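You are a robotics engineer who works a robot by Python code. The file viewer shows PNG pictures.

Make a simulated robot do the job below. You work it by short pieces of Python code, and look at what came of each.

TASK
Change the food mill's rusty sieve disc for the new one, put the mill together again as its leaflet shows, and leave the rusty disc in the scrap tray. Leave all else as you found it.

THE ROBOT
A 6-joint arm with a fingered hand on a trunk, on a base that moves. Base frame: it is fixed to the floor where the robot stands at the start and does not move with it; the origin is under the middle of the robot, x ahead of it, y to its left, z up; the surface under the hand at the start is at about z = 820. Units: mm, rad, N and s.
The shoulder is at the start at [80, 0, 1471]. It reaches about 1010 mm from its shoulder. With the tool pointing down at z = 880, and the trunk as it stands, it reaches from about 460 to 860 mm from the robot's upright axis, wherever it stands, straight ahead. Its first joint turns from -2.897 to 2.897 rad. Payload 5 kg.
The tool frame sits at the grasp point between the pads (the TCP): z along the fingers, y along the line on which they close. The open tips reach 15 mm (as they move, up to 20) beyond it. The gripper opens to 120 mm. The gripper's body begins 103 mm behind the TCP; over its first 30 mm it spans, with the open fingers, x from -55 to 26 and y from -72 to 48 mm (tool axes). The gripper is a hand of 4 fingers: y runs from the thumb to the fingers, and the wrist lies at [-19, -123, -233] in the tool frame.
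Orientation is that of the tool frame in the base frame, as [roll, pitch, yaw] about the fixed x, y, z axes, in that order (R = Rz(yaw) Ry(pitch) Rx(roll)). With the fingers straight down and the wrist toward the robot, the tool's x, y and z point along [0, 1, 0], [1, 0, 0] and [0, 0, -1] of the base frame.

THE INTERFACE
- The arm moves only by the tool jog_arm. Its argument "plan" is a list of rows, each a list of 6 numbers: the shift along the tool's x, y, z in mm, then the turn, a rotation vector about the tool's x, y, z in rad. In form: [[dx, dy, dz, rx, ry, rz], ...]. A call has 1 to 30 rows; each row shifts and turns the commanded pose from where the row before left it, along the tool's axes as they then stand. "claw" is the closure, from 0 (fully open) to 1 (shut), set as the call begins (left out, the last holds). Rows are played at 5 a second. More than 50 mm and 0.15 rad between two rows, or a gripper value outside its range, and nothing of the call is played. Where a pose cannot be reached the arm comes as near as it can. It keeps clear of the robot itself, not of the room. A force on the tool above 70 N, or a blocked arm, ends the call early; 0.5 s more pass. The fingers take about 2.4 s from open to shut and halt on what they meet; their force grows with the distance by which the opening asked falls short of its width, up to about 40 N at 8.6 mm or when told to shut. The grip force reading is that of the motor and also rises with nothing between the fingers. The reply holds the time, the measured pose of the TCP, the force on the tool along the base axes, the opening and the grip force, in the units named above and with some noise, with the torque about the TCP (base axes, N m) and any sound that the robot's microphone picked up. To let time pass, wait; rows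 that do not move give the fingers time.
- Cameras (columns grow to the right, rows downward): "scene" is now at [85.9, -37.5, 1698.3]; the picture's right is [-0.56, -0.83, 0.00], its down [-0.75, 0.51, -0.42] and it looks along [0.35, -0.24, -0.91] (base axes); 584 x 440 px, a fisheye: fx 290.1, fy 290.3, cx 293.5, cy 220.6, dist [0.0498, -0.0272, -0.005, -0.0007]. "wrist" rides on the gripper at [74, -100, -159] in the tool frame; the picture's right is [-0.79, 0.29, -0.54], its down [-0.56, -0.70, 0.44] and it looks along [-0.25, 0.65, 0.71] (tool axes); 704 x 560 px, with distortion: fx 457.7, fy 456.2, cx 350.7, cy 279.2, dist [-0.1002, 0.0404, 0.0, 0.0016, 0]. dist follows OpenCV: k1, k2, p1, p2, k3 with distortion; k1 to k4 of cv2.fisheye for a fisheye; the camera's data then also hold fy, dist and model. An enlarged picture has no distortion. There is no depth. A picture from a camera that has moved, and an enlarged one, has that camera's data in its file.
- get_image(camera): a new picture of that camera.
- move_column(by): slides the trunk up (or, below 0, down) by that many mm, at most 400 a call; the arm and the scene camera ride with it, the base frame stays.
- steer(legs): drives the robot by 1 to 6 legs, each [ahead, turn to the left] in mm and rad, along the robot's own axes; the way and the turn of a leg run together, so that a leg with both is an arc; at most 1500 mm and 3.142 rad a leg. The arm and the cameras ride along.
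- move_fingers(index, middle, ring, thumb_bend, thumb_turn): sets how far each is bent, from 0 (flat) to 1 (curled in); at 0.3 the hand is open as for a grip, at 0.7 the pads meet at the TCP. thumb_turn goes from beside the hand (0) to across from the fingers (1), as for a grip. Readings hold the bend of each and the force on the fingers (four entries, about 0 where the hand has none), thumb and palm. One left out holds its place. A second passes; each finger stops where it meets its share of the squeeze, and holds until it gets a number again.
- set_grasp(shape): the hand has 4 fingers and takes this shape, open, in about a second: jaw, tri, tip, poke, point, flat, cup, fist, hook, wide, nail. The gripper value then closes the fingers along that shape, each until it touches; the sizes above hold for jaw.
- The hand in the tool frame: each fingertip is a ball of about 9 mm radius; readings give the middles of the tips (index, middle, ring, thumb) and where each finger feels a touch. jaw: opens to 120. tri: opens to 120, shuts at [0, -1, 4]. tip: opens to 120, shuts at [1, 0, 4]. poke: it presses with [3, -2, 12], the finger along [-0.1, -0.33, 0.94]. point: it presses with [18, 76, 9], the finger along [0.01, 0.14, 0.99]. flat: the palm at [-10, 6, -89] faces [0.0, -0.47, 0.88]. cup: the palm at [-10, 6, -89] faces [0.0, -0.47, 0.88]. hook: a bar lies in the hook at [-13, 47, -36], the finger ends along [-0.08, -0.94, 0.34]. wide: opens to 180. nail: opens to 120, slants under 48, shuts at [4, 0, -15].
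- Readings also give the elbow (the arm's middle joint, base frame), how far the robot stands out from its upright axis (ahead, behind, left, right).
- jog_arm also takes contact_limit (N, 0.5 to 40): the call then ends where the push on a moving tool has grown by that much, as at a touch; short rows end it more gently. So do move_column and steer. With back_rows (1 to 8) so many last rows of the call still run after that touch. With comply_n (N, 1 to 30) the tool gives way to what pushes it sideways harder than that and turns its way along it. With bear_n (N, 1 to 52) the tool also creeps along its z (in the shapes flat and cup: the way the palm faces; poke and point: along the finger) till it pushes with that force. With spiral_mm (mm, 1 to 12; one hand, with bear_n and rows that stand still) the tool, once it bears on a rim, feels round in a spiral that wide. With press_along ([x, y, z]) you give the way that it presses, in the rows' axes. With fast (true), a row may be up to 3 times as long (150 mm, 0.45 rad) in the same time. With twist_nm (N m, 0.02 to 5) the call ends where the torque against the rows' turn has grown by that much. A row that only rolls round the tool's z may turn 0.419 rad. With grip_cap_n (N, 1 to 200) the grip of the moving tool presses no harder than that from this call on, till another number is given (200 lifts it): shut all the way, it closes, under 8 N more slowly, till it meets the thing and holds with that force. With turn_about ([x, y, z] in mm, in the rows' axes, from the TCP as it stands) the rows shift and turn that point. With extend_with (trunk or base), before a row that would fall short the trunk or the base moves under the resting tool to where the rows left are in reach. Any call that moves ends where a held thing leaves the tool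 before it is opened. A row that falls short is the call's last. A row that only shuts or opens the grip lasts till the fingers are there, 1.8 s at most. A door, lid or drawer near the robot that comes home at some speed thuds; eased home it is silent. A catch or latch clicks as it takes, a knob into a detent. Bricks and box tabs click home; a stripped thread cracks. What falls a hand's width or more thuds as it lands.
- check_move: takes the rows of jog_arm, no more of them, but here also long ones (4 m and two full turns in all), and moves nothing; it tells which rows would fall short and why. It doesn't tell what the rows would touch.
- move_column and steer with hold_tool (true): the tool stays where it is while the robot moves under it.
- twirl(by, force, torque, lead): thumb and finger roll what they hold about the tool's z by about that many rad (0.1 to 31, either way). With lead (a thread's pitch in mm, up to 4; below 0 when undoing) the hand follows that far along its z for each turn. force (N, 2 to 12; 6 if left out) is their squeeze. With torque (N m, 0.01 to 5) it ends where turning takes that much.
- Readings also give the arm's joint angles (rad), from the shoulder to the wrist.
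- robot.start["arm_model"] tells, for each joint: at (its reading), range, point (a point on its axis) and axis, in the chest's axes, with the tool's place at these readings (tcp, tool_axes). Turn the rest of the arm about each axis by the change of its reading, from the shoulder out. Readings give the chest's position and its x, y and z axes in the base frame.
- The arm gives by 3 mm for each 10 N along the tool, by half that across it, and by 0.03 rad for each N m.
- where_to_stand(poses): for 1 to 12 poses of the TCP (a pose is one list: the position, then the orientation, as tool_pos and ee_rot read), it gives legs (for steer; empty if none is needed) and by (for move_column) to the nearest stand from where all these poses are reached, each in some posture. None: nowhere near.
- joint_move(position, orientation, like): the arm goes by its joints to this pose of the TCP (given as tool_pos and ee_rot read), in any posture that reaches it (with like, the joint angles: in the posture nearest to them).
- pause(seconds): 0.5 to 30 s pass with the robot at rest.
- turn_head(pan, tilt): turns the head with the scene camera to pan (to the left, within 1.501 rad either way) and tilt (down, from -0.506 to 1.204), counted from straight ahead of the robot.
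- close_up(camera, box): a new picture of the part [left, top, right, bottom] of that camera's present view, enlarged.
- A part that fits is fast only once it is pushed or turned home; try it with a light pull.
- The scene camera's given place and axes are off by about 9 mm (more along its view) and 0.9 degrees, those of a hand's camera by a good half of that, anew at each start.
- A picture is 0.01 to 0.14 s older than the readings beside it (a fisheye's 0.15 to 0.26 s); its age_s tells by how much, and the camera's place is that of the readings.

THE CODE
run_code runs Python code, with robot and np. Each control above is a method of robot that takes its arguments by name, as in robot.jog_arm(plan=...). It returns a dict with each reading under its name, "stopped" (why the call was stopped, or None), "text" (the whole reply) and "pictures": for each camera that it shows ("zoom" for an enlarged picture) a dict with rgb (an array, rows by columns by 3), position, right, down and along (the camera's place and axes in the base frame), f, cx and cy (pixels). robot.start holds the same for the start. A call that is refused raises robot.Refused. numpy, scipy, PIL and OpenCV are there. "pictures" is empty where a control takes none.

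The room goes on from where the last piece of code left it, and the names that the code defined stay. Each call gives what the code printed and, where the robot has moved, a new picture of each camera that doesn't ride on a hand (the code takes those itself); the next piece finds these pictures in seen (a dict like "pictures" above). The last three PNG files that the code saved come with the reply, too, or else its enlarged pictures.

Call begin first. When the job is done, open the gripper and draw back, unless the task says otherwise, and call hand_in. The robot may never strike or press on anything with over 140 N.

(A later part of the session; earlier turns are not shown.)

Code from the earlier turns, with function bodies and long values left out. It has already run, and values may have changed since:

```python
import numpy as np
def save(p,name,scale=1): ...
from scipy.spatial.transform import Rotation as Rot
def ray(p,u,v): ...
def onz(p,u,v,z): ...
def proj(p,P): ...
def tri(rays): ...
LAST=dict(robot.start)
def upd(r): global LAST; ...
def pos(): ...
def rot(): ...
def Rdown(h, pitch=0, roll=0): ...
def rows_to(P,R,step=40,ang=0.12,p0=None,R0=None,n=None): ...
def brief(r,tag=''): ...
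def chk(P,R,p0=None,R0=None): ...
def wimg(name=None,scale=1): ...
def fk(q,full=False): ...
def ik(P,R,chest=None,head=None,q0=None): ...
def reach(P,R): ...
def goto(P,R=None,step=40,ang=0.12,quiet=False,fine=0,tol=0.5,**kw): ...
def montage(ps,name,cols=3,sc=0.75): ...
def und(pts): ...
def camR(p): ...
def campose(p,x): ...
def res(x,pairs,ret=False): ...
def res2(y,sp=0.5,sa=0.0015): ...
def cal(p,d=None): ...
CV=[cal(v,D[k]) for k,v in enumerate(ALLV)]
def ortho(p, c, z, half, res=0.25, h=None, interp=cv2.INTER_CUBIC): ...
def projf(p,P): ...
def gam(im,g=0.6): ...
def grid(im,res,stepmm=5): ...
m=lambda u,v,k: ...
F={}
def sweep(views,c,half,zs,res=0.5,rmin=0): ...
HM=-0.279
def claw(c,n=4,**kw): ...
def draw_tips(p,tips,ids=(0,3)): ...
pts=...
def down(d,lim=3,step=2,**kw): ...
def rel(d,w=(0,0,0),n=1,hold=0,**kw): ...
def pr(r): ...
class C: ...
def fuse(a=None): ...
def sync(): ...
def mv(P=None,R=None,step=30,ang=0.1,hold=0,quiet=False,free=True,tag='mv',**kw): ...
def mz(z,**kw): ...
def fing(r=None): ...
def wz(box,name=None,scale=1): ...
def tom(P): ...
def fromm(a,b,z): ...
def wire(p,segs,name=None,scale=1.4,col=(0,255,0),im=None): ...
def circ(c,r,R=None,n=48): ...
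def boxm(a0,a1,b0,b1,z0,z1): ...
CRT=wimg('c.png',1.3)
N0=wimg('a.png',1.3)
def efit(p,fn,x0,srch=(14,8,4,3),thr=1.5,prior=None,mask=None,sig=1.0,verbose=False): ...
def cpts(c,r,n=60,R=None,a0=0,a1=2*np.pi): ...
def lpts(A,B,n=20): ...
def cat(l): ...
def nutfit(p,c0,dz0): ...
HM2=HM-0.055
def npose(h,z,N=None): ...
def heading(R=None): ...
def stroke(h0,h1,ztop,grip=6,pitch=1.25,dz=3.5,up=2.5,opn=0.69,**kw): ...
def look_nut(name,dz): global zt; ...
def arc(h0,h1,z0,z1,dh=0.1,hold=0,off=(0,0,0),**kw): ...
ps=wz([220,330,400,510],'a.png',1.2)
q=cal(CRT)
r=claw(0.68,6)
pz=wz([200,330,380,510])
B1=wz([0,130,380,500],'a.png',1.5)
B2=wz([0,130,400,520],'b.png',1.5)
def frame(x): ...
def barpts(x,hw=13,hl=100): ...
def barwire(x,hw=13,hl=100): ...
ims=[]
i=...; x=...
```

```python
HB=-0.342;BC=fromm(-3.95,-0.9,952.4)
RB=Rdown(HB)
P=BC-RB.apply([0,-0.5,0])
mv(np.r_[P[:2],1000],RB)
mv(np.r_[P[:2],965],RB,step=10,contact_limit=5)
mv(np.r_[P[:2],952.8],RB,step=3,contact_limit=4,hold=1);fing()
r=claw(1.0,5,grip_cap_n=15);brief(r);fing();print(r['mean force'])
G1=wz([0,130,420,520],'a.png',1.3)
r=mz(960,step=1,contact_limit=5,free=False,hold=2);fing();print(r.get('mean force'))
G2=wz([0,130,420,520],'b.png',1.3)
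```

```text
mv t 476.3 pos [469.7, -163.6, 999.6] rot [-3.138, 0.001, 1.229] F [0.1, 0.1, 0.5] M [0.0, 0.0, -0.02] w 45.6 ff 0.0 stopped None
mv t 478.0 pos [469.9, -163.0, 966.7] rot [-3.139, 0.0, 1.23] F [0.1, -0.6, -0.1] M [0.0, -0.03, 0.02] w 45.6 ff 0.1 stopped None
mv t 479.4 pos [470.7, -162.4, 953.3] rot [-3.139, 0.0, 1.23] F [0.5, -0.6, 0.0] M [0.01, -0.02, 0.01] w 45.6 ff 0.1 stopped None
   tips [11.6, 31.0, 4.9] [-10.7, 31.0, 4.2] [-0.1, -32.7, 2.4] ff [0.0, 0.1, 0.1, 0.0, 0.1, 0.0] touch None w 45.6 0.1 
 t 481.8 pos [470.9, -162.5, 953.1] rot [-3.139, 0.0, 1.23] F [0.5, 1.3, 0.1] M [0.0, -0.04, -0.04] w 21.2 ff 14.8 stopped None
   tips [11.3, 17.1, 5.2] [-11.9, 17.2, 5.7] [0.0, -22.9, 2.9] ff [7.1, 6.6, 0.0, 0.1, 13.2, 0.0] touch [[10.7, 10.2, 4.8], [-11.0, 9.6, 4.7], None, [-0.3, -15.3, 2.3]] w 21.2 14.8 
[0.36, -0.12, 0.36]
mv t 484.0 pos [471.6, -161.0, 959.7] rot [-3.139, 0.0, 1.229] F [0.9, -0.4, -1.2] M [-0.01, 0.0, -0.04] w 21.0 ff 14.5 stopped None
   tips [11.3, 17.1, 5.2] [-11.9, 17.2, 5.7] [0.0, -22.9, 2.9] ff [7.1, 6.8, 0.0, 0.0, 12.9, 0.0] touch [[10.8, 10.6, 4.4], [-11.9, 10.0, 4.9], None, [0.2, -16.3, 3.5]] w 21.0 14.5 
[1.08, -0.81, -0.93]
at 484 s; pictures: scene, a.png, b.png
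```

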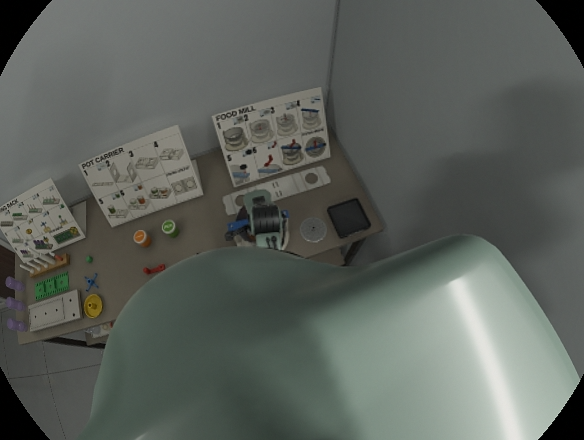

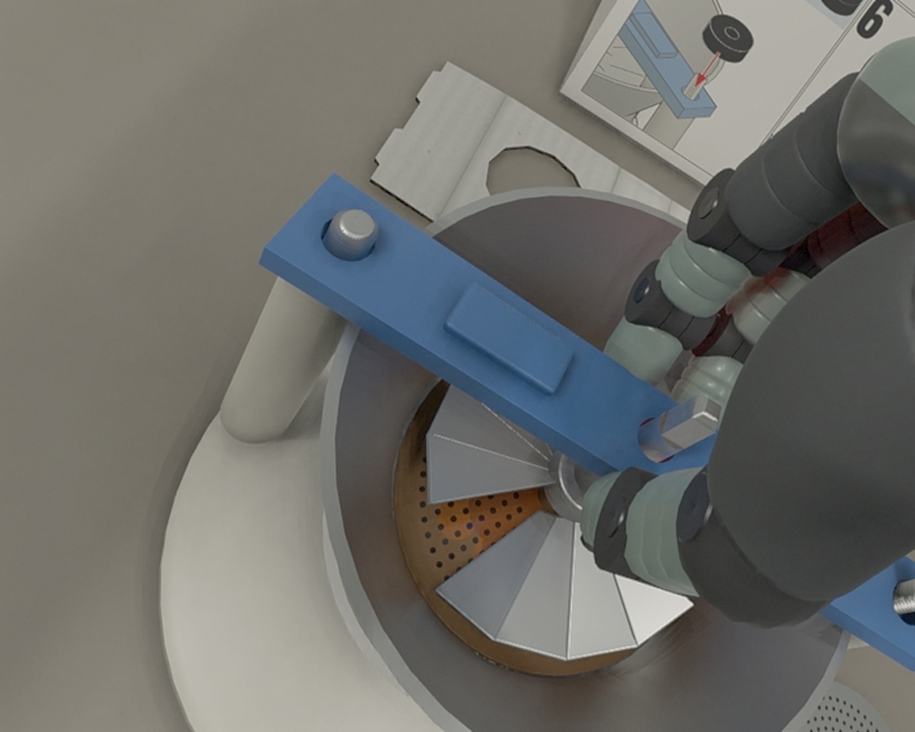

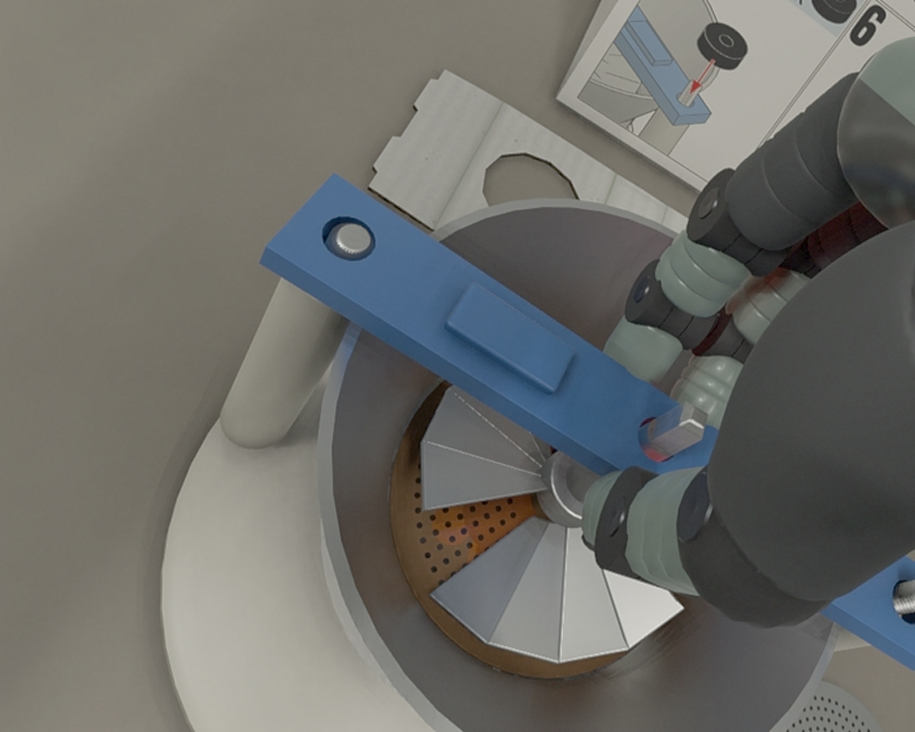

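```python
r=mz(986,step=2,contact_limit=5,free=False);fing()
mz(1005,step=10,hold=1)
G3=wz([0,100,600,560],'a.png',1.5)
RT=Rdown(HM-0.018)
Pt=fromm(-12.3,316,1005)-RT.apply([0,-2.5,0])
mv(Pt,RT,step=20)
mz(860,step=15,hold=1);fing()
p=wimg('b.png',1.4)
```

```text
mv t 486.9 pos [471.1, -160.3, 984.4] rot [-3.139, 0.0, 1.229] F [0.6, -0.3, -0.2] M [0.02, -0.01, 0.0] w 18.8 ff 14.6 stopped None
   tips [11.3, 17.1, 5.2] [-11.4, 15.8, 5.4] [1.6, -22.6, 3.9] ff [6.7, 6.7, 0.1, 0.0, 13.5, 0.0] touch [[11.9, 10.1, 5.2], [-10.4, 10.2, 4.7], None, [0.8, -15.8, 4.1]] w 18.8 14.6 
mv t 487.7 pos [468.2, -161.3, 1003.9] rot [3.14, 0.0, 1.228] F [0.5, 1.0, -0.6] M [0.04, 0.01, -0.02] w 19.6 ff 15.0 stopped None
mv t 491.4 pos [553.1, 147.4, 1006.5] rot [-3.138, 0.001, 1.275] F [-0.2, -0.3, -0.5] M [0.02, 0.02, -0.01] w 21.0 ff 15.0 stopped None
mv t 494.1 pos [554.2, 144.9, 858.6] rot [3.137, 0.005, 1.276] F [0.1, 0.3, -0.9] M [0.02, -0.03, 0.0] w 21.0 ff 14.7 stopped None
   tips [11.3, 17.1, 5.2] [-11.2, 15.8, 4.3] [0.9, -23.2, 3.7] ff [7.2, 6.4, 0.0, 0.0, 13.6, 0.0] touch [[11.8, 10.1, 5.4], [-10.8, 9.8, 3.8], None, [0.9, -16.0, 3.4]] w 21.0 14.7
at 494 s; pictures: scene, a.png, b.png
```

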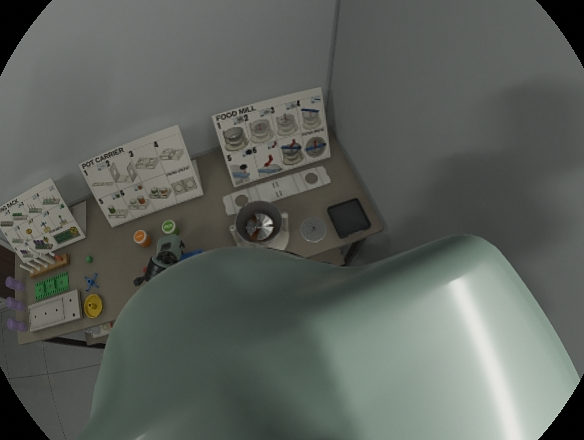

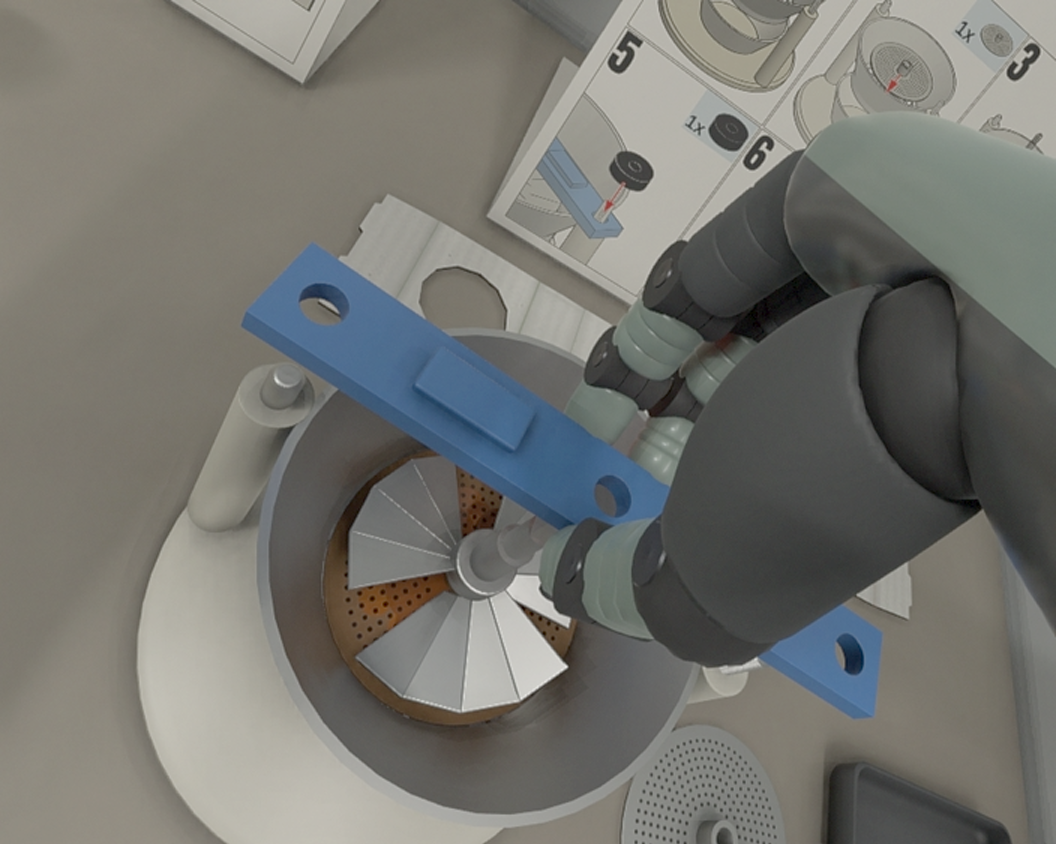

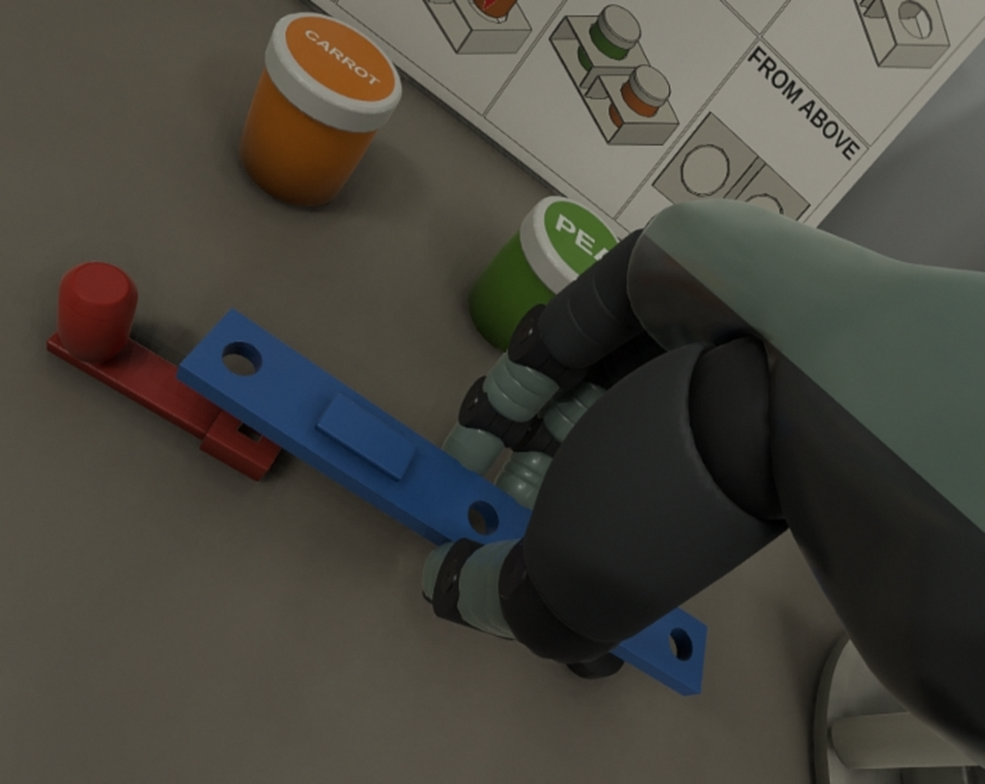

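```python
mz(846,step=5)
r=mz(835,step=1,contact_limit=2.5,free=False);fing()
p=wimg('a.png',1.3)
r=claw(0.62,6);brief(r);fing()
mz(900,step=10)
mv(fromm(-45,240,900),Rdown(HM),hold=1)
BT=wz([0,130,420,520],'b.png',1.4)
x,i=efit(cal(BT),barpts,np.r_[fromm(-12.3,316,839),HM-0.018,0,0],srch=(10,6,3,3),prior=[5,5,3,0.05,0.03,0.02]);print(tom(x[:3]),x[3:],i);BARX=x
wire(cal(BT),barwire(x),'c.png',1.2)
```

```text
mv t 495.1 pos [554.0, 143.4, 845.9] rot [3.137, 0.005, 1.276] F [-0.3, 0.5, -0.7] M [-0.01, -0.02, 0.01] w 21.0 ff 15.2 stopped None
mv t 497.5 pos [553.2, 145.0, 838.7] rot [3.137, 0.005, 1.276] F [0.8, -0.2, -0.1] M [0.0, -0.03, -0.05] w 20.9 ff 15.1 stopped stopped in row 10: the force on the tool changed by as much as was asked; the commanded pose now lies on the row's line, as far along as the tool got
   tips [11.0, 16.1, 4.9] [-10.8, 16.9, 3.2] [-0.3, -22.8, 2.8] ff [7.1, 6.9, 0.1, 0.0, 13.5, 0.0] touch [[11.1, 10.1, 5.4], [-11.6, 10.0, 4.6], None, [0.0, -16.0, 3.5]] w 20.9 15.1 
 t 499.9 pos [553.2, 145.0, 838.6] rot [3.137, 0.005, 1.276] F [0.0, -0.1, -0.2] M [0.01, 0.01, 0.02] w 45.7 ff 0.1 stopped None
   tips [12.4, 31.4, 5.1] [-12.0, 31.9, 5.1] [-0.2, -34.0, 2.8] ff [0.0, 0.0, 0.0, 0.1, 0.1, 0.1] touch None w 45.7 0.1 
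mv t 501.7 pos [553.3, 144.7, 900.2] rot [3.137, 0.003, 1.276] F [0.2, -0.3, -0.7] M [0.0, 0.02, -0.02] w 45.7 ff 0.0 stopped None
mv t 502.9 pos [496.3, 79.1, 900.5] rot [3.138, -0.001, 1.292] F [-0.4, 0.2, 0.2] M [0.01, -0.01, -0.01] w 45.7 ff 0.1 stopped None
[-14.85 317.73 837.7 ] [-0.3  0.  -0. ] (150, 150, 150)
at 503 s; pictures: scene, a.png, b.png, c.png
```

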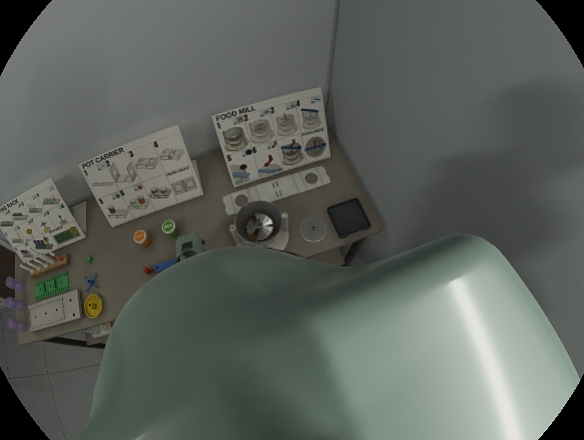

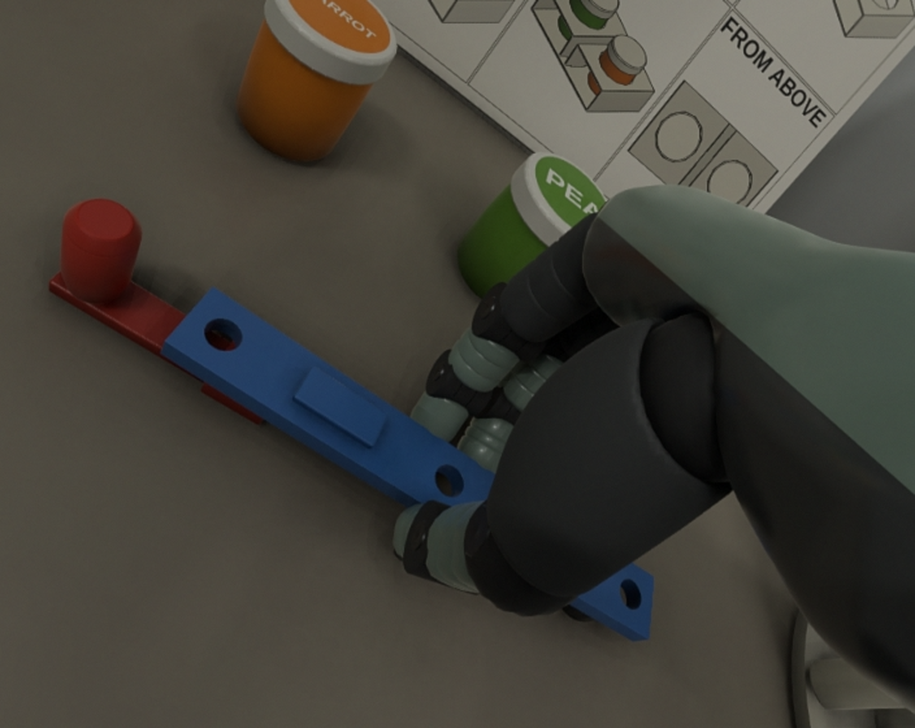

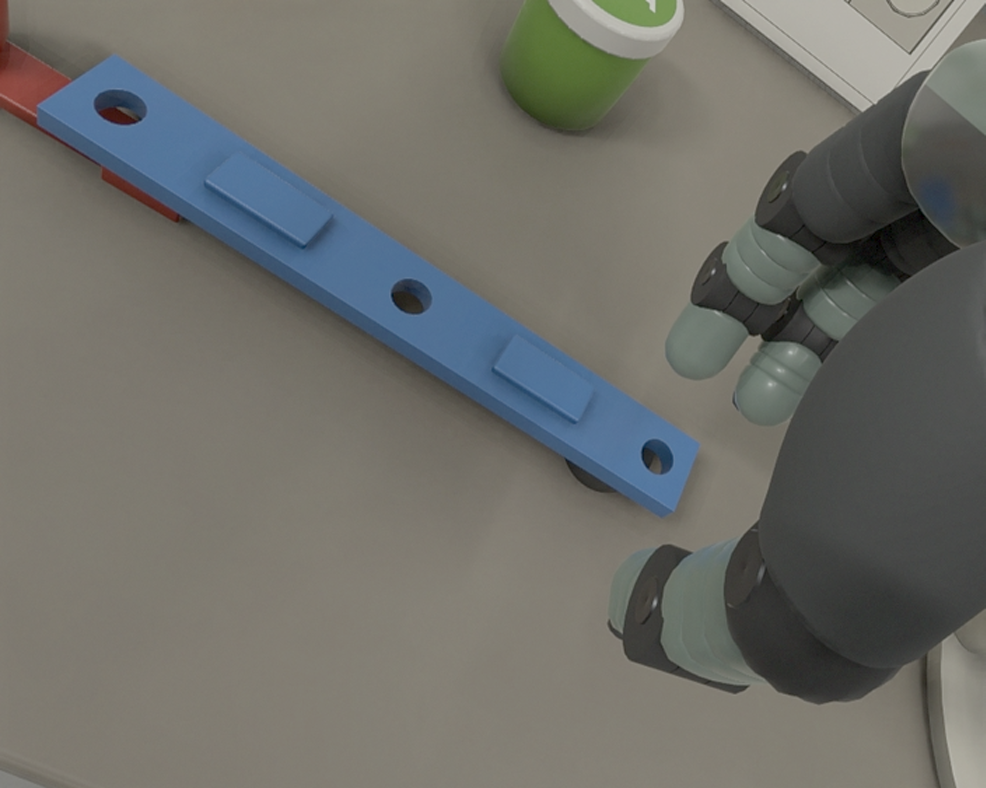

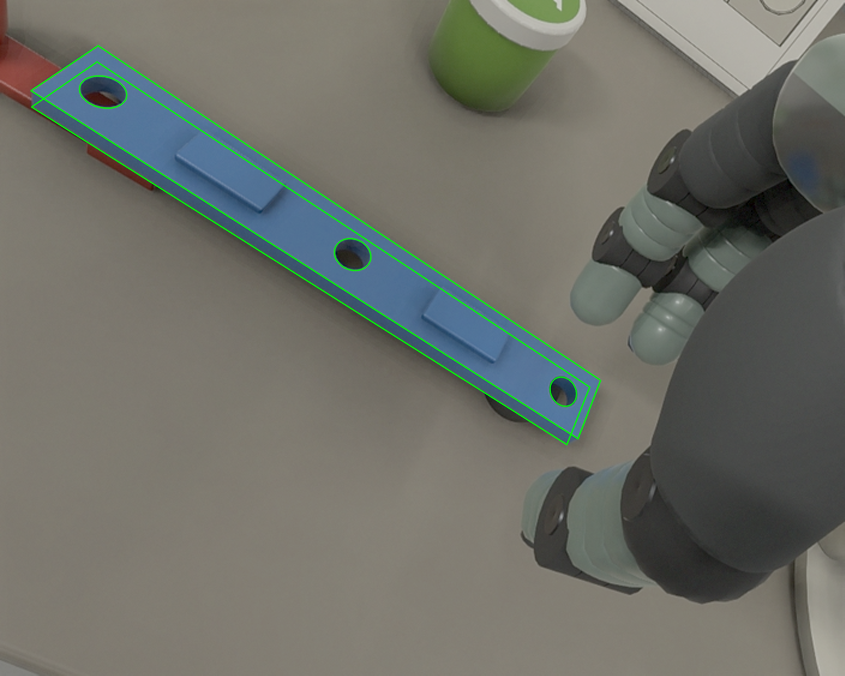

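```python
mz(1020,step=30)
upd(robot.set_grasp(shape='tip'));claw(0.7,4)
mv(fromm(-45,-45,1025),Rdown(HM),hold=1)
R1=wz([60,200,380,520],'a.png',1.4)
mv(fromm(-40,-80,1005),Rdown(HM),hold=1)
R2=wz([0,130,380,500],'b.png',1.4)
mv(fromm(-50,-20,1005),Rdown(-1.3),hold=1)
R3=wz([0,180,380,560],'c.png',1.4)
```

```text
mv t 504.2 pos [495.7, 80.7, 1019.7] rot [3.138, 0.001, 1.292] F [0.9, -0.1, -0.2] M [-0.03, 0.01, -0.01] w 45.7 ff 0.0 stopped None
mv t 510.5 pos [419.7, -191.6, 1027.6] rot [3.14, 0.001, 1.292] F [-0.6, 0.3, -1.3] M [-0.04, 0.0, 0.03] w 34.4 ff 0.1 stopped None
mv t 511.4 pos [413.6, -224.7, 1006.1] rot [-3.137, -0.001, 1.293] F [-1.1, 0.0, -0.4] M [-0.04, -0.02, 0.0] w 34.4 ff 0.1 stopped None
mv t 514.1 pos [419.7, -168.3, 1005.3] rot [-3.138, 0.004, 0.267] F [-0.8, -0.5, -0.5] M [0.01, 0.02, 0.01] w 34.4 ff 0.0 stopped None
at 514 s; pictures: scene, a.png, b.png, c.png
```

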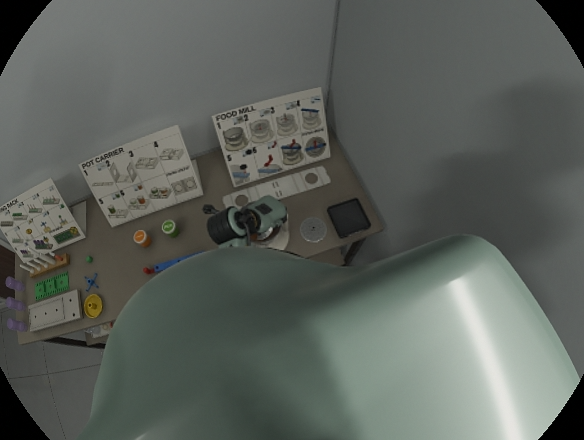

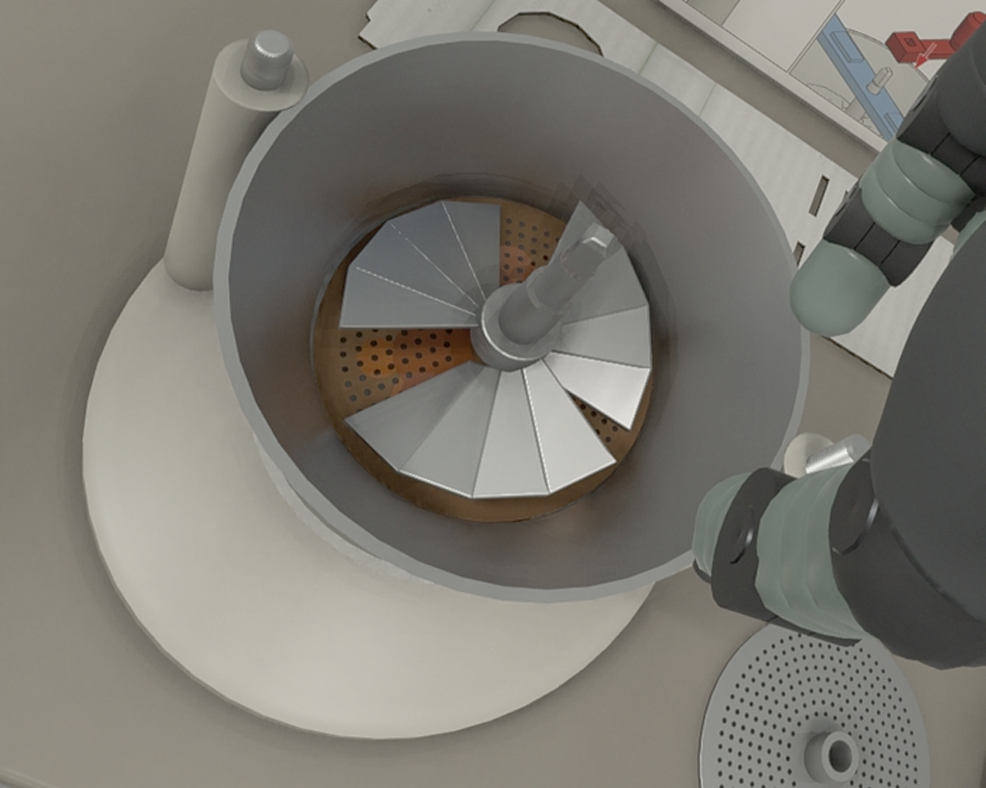

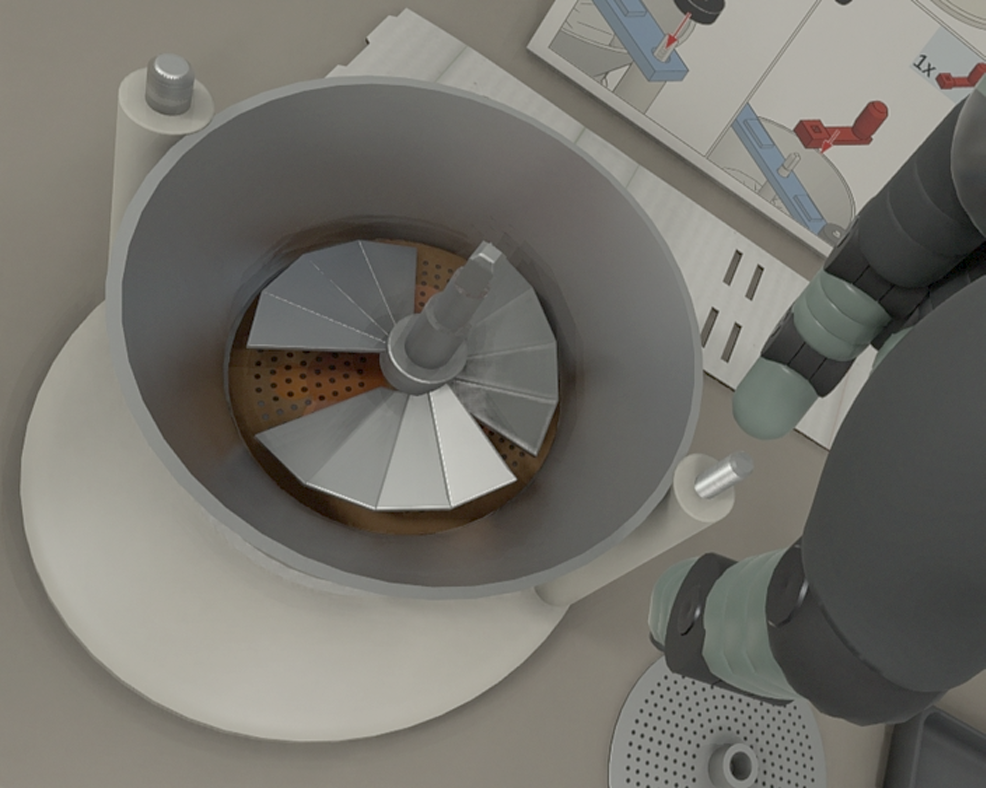

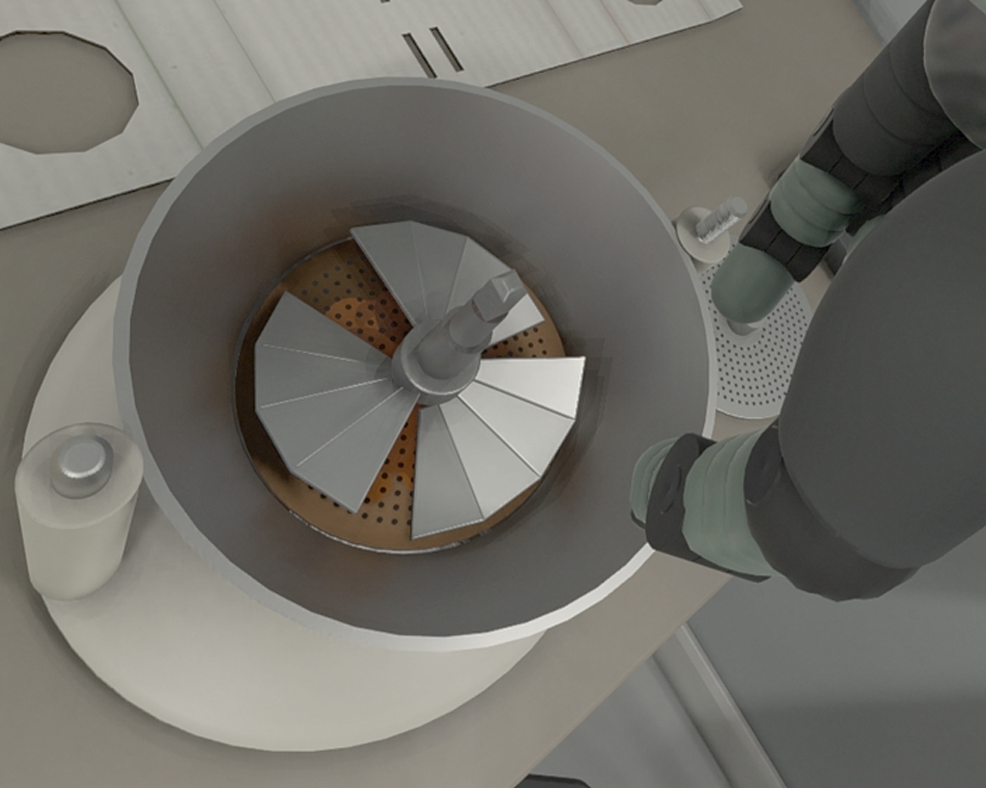

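```python
RV=[cal(R1),cal(R2),cal(R3)]
def T3(l,V=None,s=1.4):
    V=RV if V is None else V
    X,e=tri([ray(v,(a[0]+.5)/s-.5,(a[1]+.5)/s-.5) for v,a in zip(V,l) if a is not None]);return X,np.array(e)
for n,l in dict(pin=[(272,43),(172,66),(84,456)],stud=[(855,447),(741,464),(737,207)],shaft=[(600,234),(489,252),(511,281)],postL=[(262,74),(166,99),(80,474)],postR=[(810,458),(704,488),(704,235)],hubtop=[(521,322),(426,352),(439,357)],
  b1=[(341,327),(248,347),(358,514)],b2=[(345,420),(256,437),(411,539)],b3=[(616,462),(517,480),(585,357)],b4=[(630,430),(537,456),(544,319)],b5=[(500,204),(416,249),(285,292)],b6=[(581,200),None,(351,228)]).items():
    X,e=T3(l);print(n,tom(X),e)
def mfit(Vs,fn,x0,**kw):
    return [efit(v,fn,x0,**kw) for v in Vs]
c0=fromm(-4,-1,941)
for v in RV:
    x,i=efit(v,lambda x:cpts([x[0],x[1],941],x[2],120),[c0[0],c0[1],76],srch=(6,4,3));x2,i2=efit(v,lambda x:cpts([x[0],x[1],941],x[2],120),[x[0],x[1],x[2]+3.3],srch=(4,3))
    print('rim',tom(np.r_[x[:2],941]),x[2],i,tom(np.r_[x2[:2],941]),x2[2],i2)
print('rusty z',sweep(RV,onz(RV[0],390/1.4,365/1.4,892),9,np.arange(880,905,0.5),res=0.25))
print('new disc z',sweep([RV[0],RV[1],CV[2],CV[3],CV[4],cal(N0)],F['hub']+[25,8,0],14,np.arange(812,830,0.5),res=0.25))
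X,e=tri([ray(RV[0],838/1.4,755/1.4),ray(RV[1],739/1.4,765/1.4),ray(cal(N0),391/1.3,642/1.3)]+[ray(CV[k],u/0.75,v/0.75) for k,(u,v) in pts['hub']]);print('new hub',X,e)
```

```text
pin [  1.39  86.43 957.54] [1.11 0.78 0.36]
stud [-11.07 -89.55 964.43] [1.14 0.83 0.44]
shaft [ -5.12  -1.12 974.67] [1.17 0.91 0.3 ]
postL [  1.37  86.8  943.6 ] [1.48 1.01 0.54]
postR [-11.4  -87.94 945.33] [1.1  0.71 0.54]
hubtop [ -4.82  -1.87 914.82] [1.46 1.01 0.47]
b1 [-32.31  36.91 914.86] [1.47 0.8  0.86]
b2 [-45.25  22.64 895.38] [1.53 0.96 0.75]
b3 [-25.51 -44.52 913.96] [1.64 1.11 0.74]
b4 [ -5.8  -49.21 895.22] [1.56 1.09 0.65]
b5 [ 36.1   20.79 896.45] [1.55 0.82 0.85]
b6 [ 43.36   0.43 911.45] [0.93 0.93]
rim [ -3.92  -3.36 941.  ] 76.96566347012133 (113, 109, 120) [ -3.93  -3.37 941.  ] 80.05715633433839 (111, 95, 120)
rim [ -3.23  -0.62 941.  ] 76.74995572551198 (120, 120, 120) [ -3.24  -0.61 941.  ] 79.83797829708352 (118, 106, 120)
rim [ -4.53  -1.7  941.  ] 76.66110615762283 (116, 116, 120) [ -4.6   -1.73 941.  ] 79.77686283286198 (112, 104, 120)
rusty z (897.0, np.float64(0.09))
new disc z (819.0, np.float64(0.35))
Traceback (most recent call last):
  File "code43", line 16, in <module>
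    X,e=tri([ray(RV[0],838/1.4,755/1.4),ray(RV[1],739/1.4,765/1.4),ray(cal(N0),391/1.3,642/1.3)]+[ray(CV[k],u/0.75,v/0.75) for k,(u,v) in pts['hub']]);print('new hub',X,e)
                                                                                                                                          ~~~^^^^^^^
IndexError: only integers, slices (`:`), ellipsis (`...`), numpy.newaxis (`None`) and integer or boolean arrays are valid indices
at 514 s; pictures: none, as the robot has not moved
```

```python
MC=fromm(-4.5,-1.3,941)
def rimfit(p,c=None,zfree=True):
    q=cal(p);c=MC if c is None else c
    x,i=efit(q,lambda x:cat([cpts(x,76.7,120),cpts(x,79.8,120)]),c,srch=(4,3,3),prior=[5,5,3]) if False else efit(q,lambda x:cpts(x,76.7,160),c,srch=(6,4,3),prior=[5,5,3])
    return x,i
ims=[]
for p,(u,v) in ((R2,(440,310)),(R3,(470,330))):
    x,i=rimfit(p);print(tom(x),i);d=x-MC
    c=lambda z:np.r_[x[:2],z+d[2]]
    M=[circ(c(915),11),circ(c(915),7),circ(c(943),7),circ(c(943),5),circ(c(960),5),circ(c(975),2),circ(c(894),50)]
    im=wire(cal(p),M,scale=4.2);im0=wire(cal(p),[],scale=4.2);u,v=u*3,v*3
    ims+=[im0[v-330:v+330,u-330:u+330],im[v-330:v+330,u-330:u+330]]
montage(ims,'a.png',cols=2,sc=1)
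X,e=tri([ray(RV[0],838/1.4,755/1.4),ray(RV[1],739/1.4,765/1.4),ray(cal(N0),391/1.3,642/1.3),ray(CV[2],113/.75,397/.75),ray(CV[3],82/.75,277/.75),ray(CV[4],113/.75,381/.75),ray(CV[8],139/.75,387/.75)]);print('new hub',X,np.array(e))
```

```text
[ -3.32  -0.62 941.15] (160, 160, 160)
[ -4.51  -1.76 940.86] (157, 153, 160)
new hub [ 383.76 -330.38  831.32] [2.16 1.02 0.46 0.74 0.42 1.09 1.1 ]
at 514 s; pictures: a.png
```

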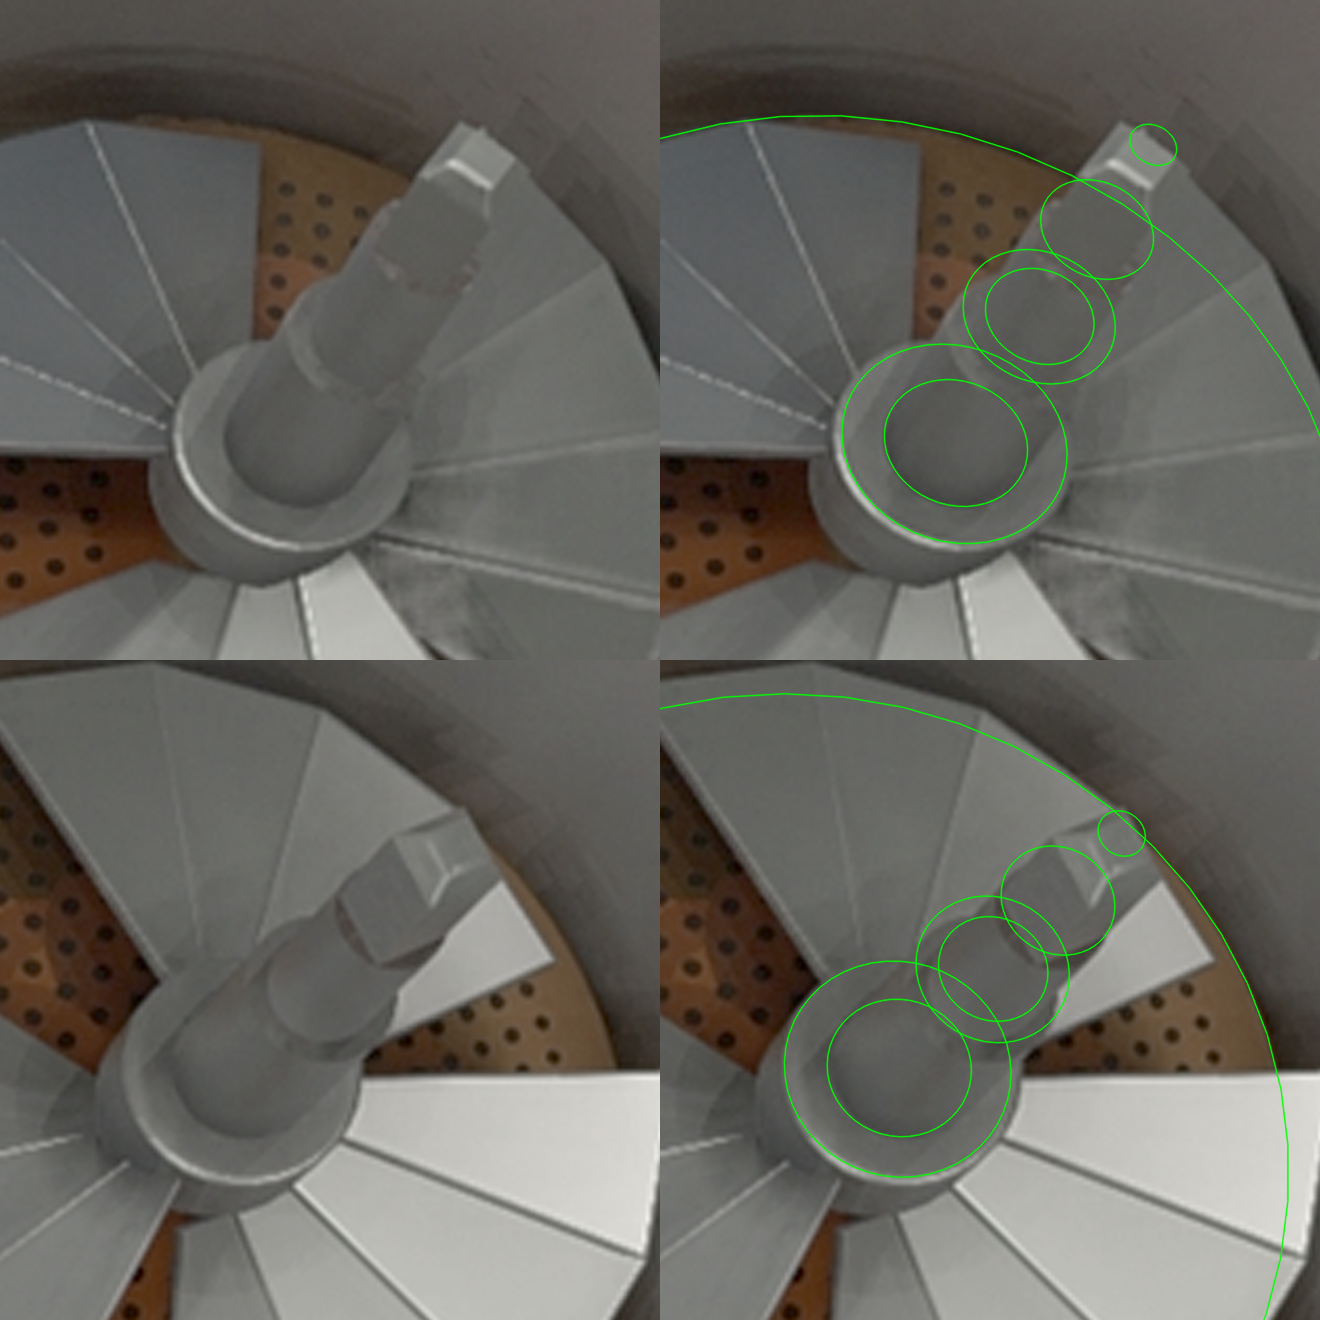

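```python
PCT=np.array([0.8,-1.2,0])
def tp_for(c,z,R): return np.r_[np.array(c)[:2],z]-R.apply(PCT)
mv(tp_for(MC,1005,RB),RB)
mv(tp_for(MC,960,RB),RB,step=10,contact_limit=4)
mv(tp_for(MC,936,RB),RB,step=4,contact_limit=3,hold=1);fing()
def intool(p,X): return p['tR'].inv().apply(np.array(X)-p['tp'])
p=wz([60,150,460,560]);x,i=rimfit(p);print('rim',tom(x),i,'tool',intool(p,x))
wire(cal(p),[circ(x,76.7),circ(x+[0,0,-26],11),circ(x+[0,0,-3],7)],'a.png',1.5)
```

```text
mv t 516.5 pos [471.9, -163.9, 1005.1] rot [-3.137, 0.003, 1.228] F [-0.8, -0.6, -0.4] M [0.0, -0.03, 0.02] w 34.4 ff 0.0 stopped None
mv t 518.7 pos [470.1, -164.8, 959.2] rot [-3.14, 0.002, 1.225] F [-0.4, -0.6, 0.0] M [-0.02, 0.02, 0.03] w 34.4 ff 0.1 stopped None
mv t 520.3 pos [470.1, -164.1, 932.8] rot [-3.14, 0.002, 1.225] F [0.4, 0.1, 0.3] M [0.01, 0.01, -0.02] w 34.4 ff 0.0 stopped None
   tips [0.3, 26.8, 5.2] [-10.3, -4.8, -55.2] [-0.1, -29.0, 3.7] ff [0.1, 0.1, 0.0, 0.0, 0.0, 0.0] touch None w 34.4 0.0 
rim [ -4.99  -2.57 941.91] (129, 124, 160) tool [ 0.53 -0.86 -9.11]
at 520 s; pictures: scene, a.png
```

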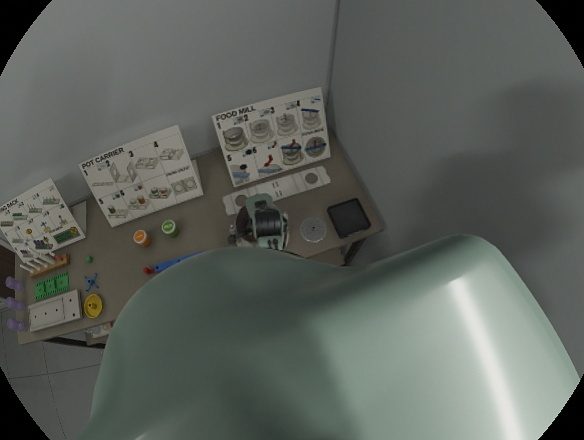

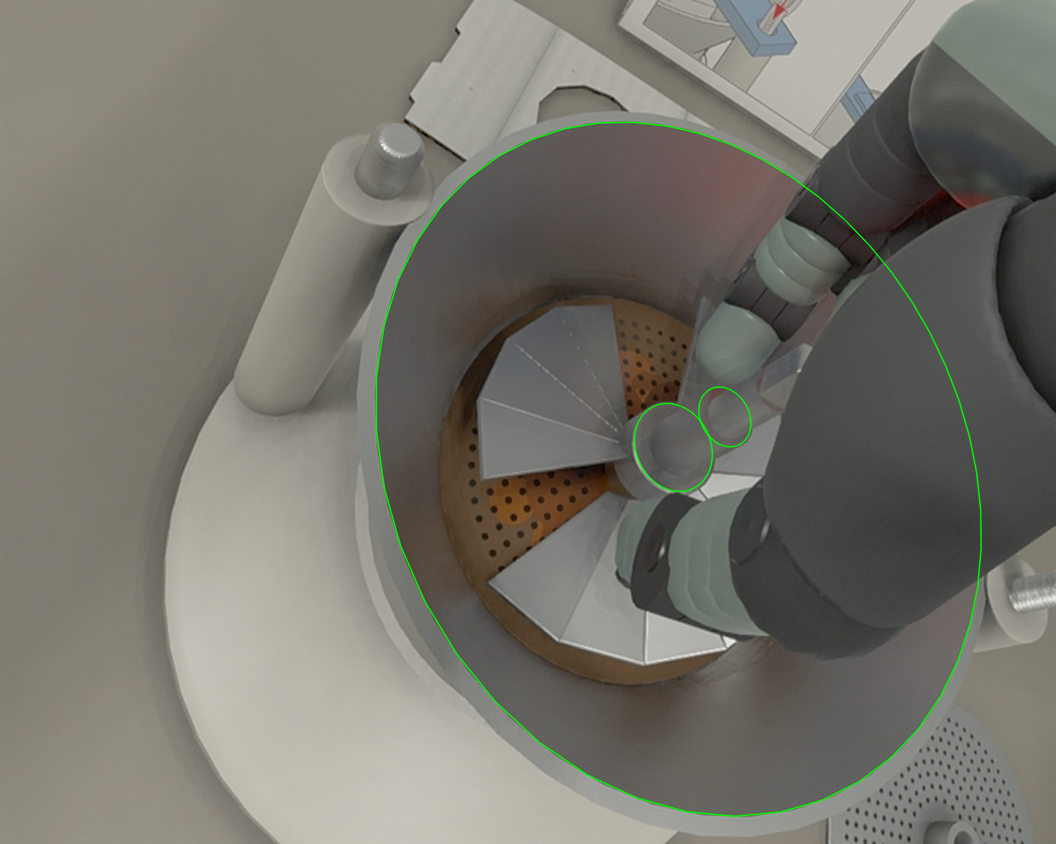

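```python
rel([0,0,2]);C.p=C.p*[1,1,0]+[0,0,935.3];brief(LAST)
r=claw(1.0,5,grip_cap_n=15);brief(r);fing();print(r['mean force'])
RG=wz([60,150,460,560],'a.png',1.3);x,i=rimfit(RG);print('rim tool',intool(RG,x),i);RG_rim=intool(RG,x);RG_cp=C.p.copy()
r=mz(950,step=1.5,contact_limit=6,free=False,hold=3);fing();print(r.get('mean force'))
p=wz([60,150,460,560],'b.png',1.3)
```

```text
t 521.0 pos [469.0, -164.1, 937.5] rot [-3.14, 0.002, 1.225] F [-0.3, 0.5, -0.2] M [-0.02, 0.0, 0.02] w 34.4 ff 0.0 stopped None
 t 523.5 pos [469.0, -164.0, 937.4] rot [-3.14, 0.002, 1.225] F [0.2, -0.5, -0.4] M [-0.02, 0.03, -0.04] w 8.5 ff 14.9 stopped None
   tips [3.9, 11.5, 4.5] [-10.5, -3.7, -69.5] [-1.8, -16.1, 2.5] ff [14.0, 0.0, 0.0, 0.0, 14.0, 0.1] touch [[4.5, 4.6, 5.5], None, None, [-1.2, -9.5, 3.2]] w 8.5 14.9 
[0.0, 0.0, 0.38]
rim tool [ 0.79 -0.06 -4.25] (122, 120, 160)
mv t 526.4 pos [470.5, -163.1, 951.9] rot [-3.14, 0.002, 1.225] F [1.0, -0.2, -0.9] M [0.03, 0.01, 0.0] w 7.4 ff 15.3 stopped None
   tips [2.6, 10.6, 5.3] [-11.2, -3.3, -68.2] [2.6, -16.2, 3.1] ff [13.8, 0.1, 0.1, 0.1, 13.6, 0.0] touch [[1.7, 4.9, 4.6], None, None, [1.9, -6.9, 4.6]] w 7.4 15.3 
[-0.28, -0.11, -0.87]
at 526 s; pictures: scene, a.png, b.png
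```

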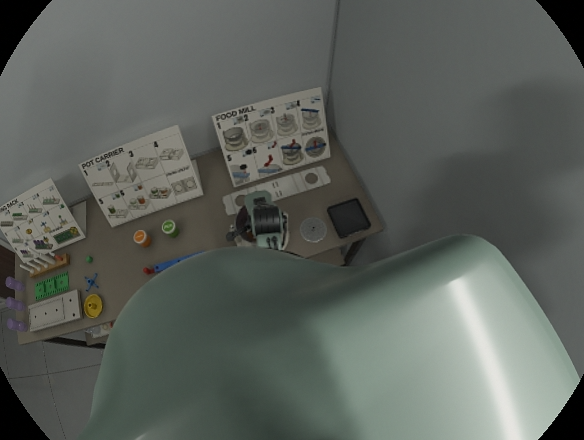

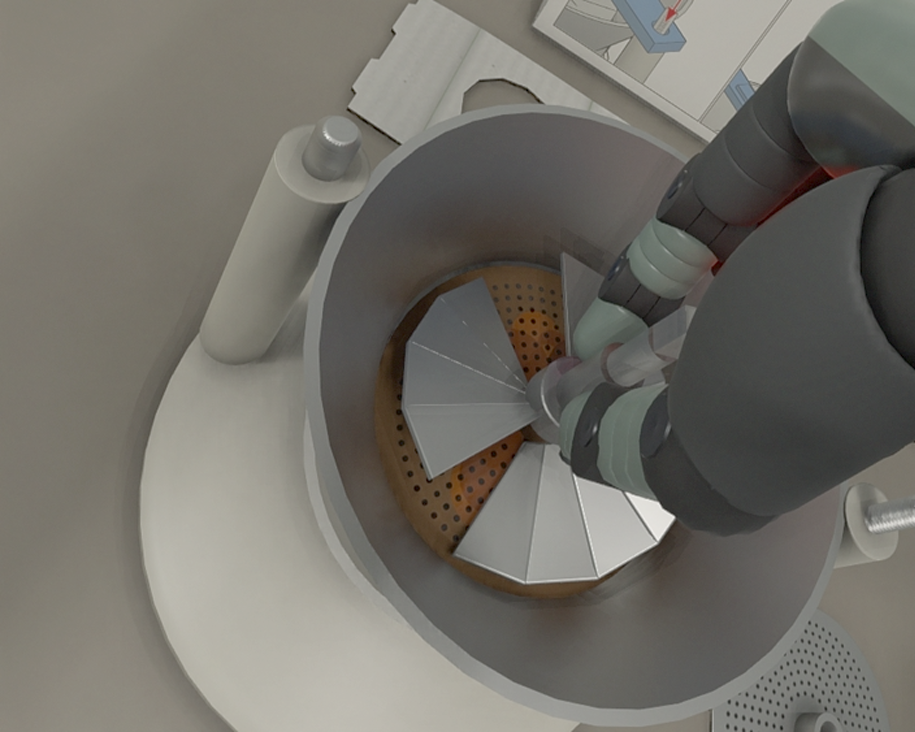

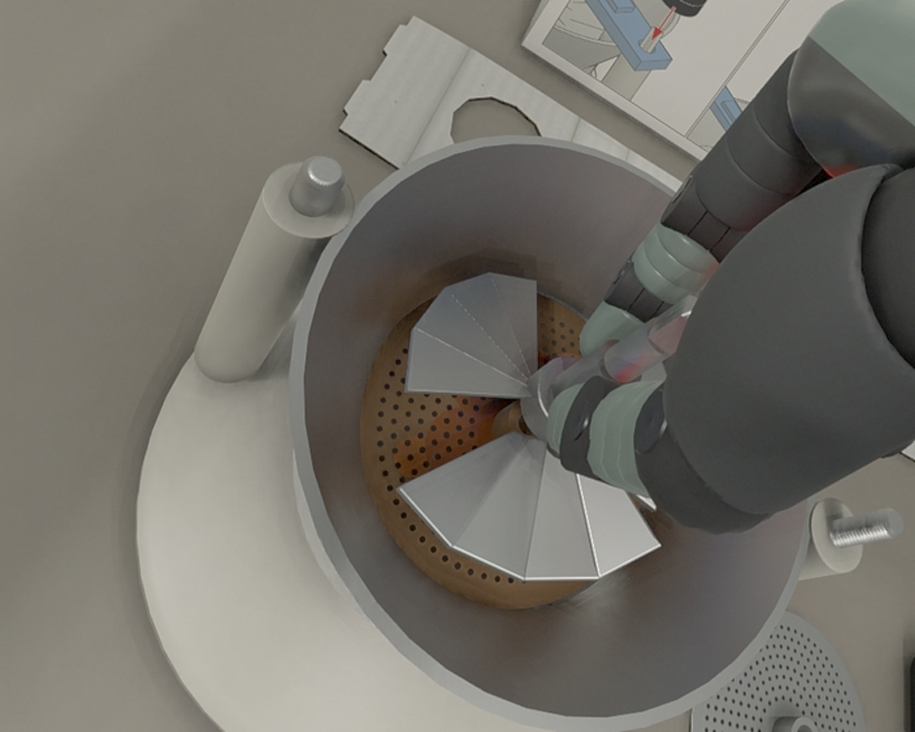

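```python
r=claw(1.0,4,grip_cap_n=9);brief(r);fing()
r=mz(1010,step=6,contact_limit=6,hold=2);fing()
p=wz([60,150,460,560],'a.png',1.3)
r=mz(1035,step=8,hold=2);fing()
RH=wz([160,250,460,550],'b.png',1.3)
```

```text
t 527.5 pos [470.5, -163.1, 951.9] rot [-3.14, 0.002, 1.225] F [-0.9, 0.0, -1.7] M [-0.02, 0.0, 0.01] w 6.9 ff 9.3 stopped None
   tips [1.4, 11.1, 5.1] [-11.2, -3.3, -68.2] [0.8, -16.4, 3.5] ff [8.8, 0.1, 0.0, 0.0, 8.6, 0.0] touch [[2.5, 5.8, 4.7], None, None, [1.8, -9.5, 3.9]] w 6.9 9.3 
mv t 530.5 pos [471.9, -163.9, 1012.8] rot [-3.14, 0.002, 1.225] F [0.6, 0.2, -0.5] M [0.02, 0.0, 0.02] w 6.7 ff 9.1 stopped None
   tips [1.4, 11.1, 5.1] [-11.2, -3.3, -68.2] [0.8, -16.4, 3.5] ff [8.3, 0.1, 0.1, 0.1, 8.1, 0.0] touch [[1.0, 4.2, 5.1], None, None, [1.6, -8.7, 4.4]] w 6.7 9.1 
mv t 531.8 pos [471.6, -163.2, 1036.6] rot [-3.141, 0.002, 1.225] F [-0.8, -0.2, -0.2] M [-0.01, -0.01, -0.01] w 6.9 ff 9.1 stopped None
   tips [1.4, 11.1, 5.1] [-11.2, -3.3, -68.2] [-0.7, -17.4, 3.1] ff [8.4, 0.0, 0.1, 0.1, 8.4, 0.1] touch [[1.8, 4.4, 4.4], None, None, [0.7, -9.5, 4.2]] w 6.9 9.1
at 532 s; pictures: scene, a.png, b.png
```

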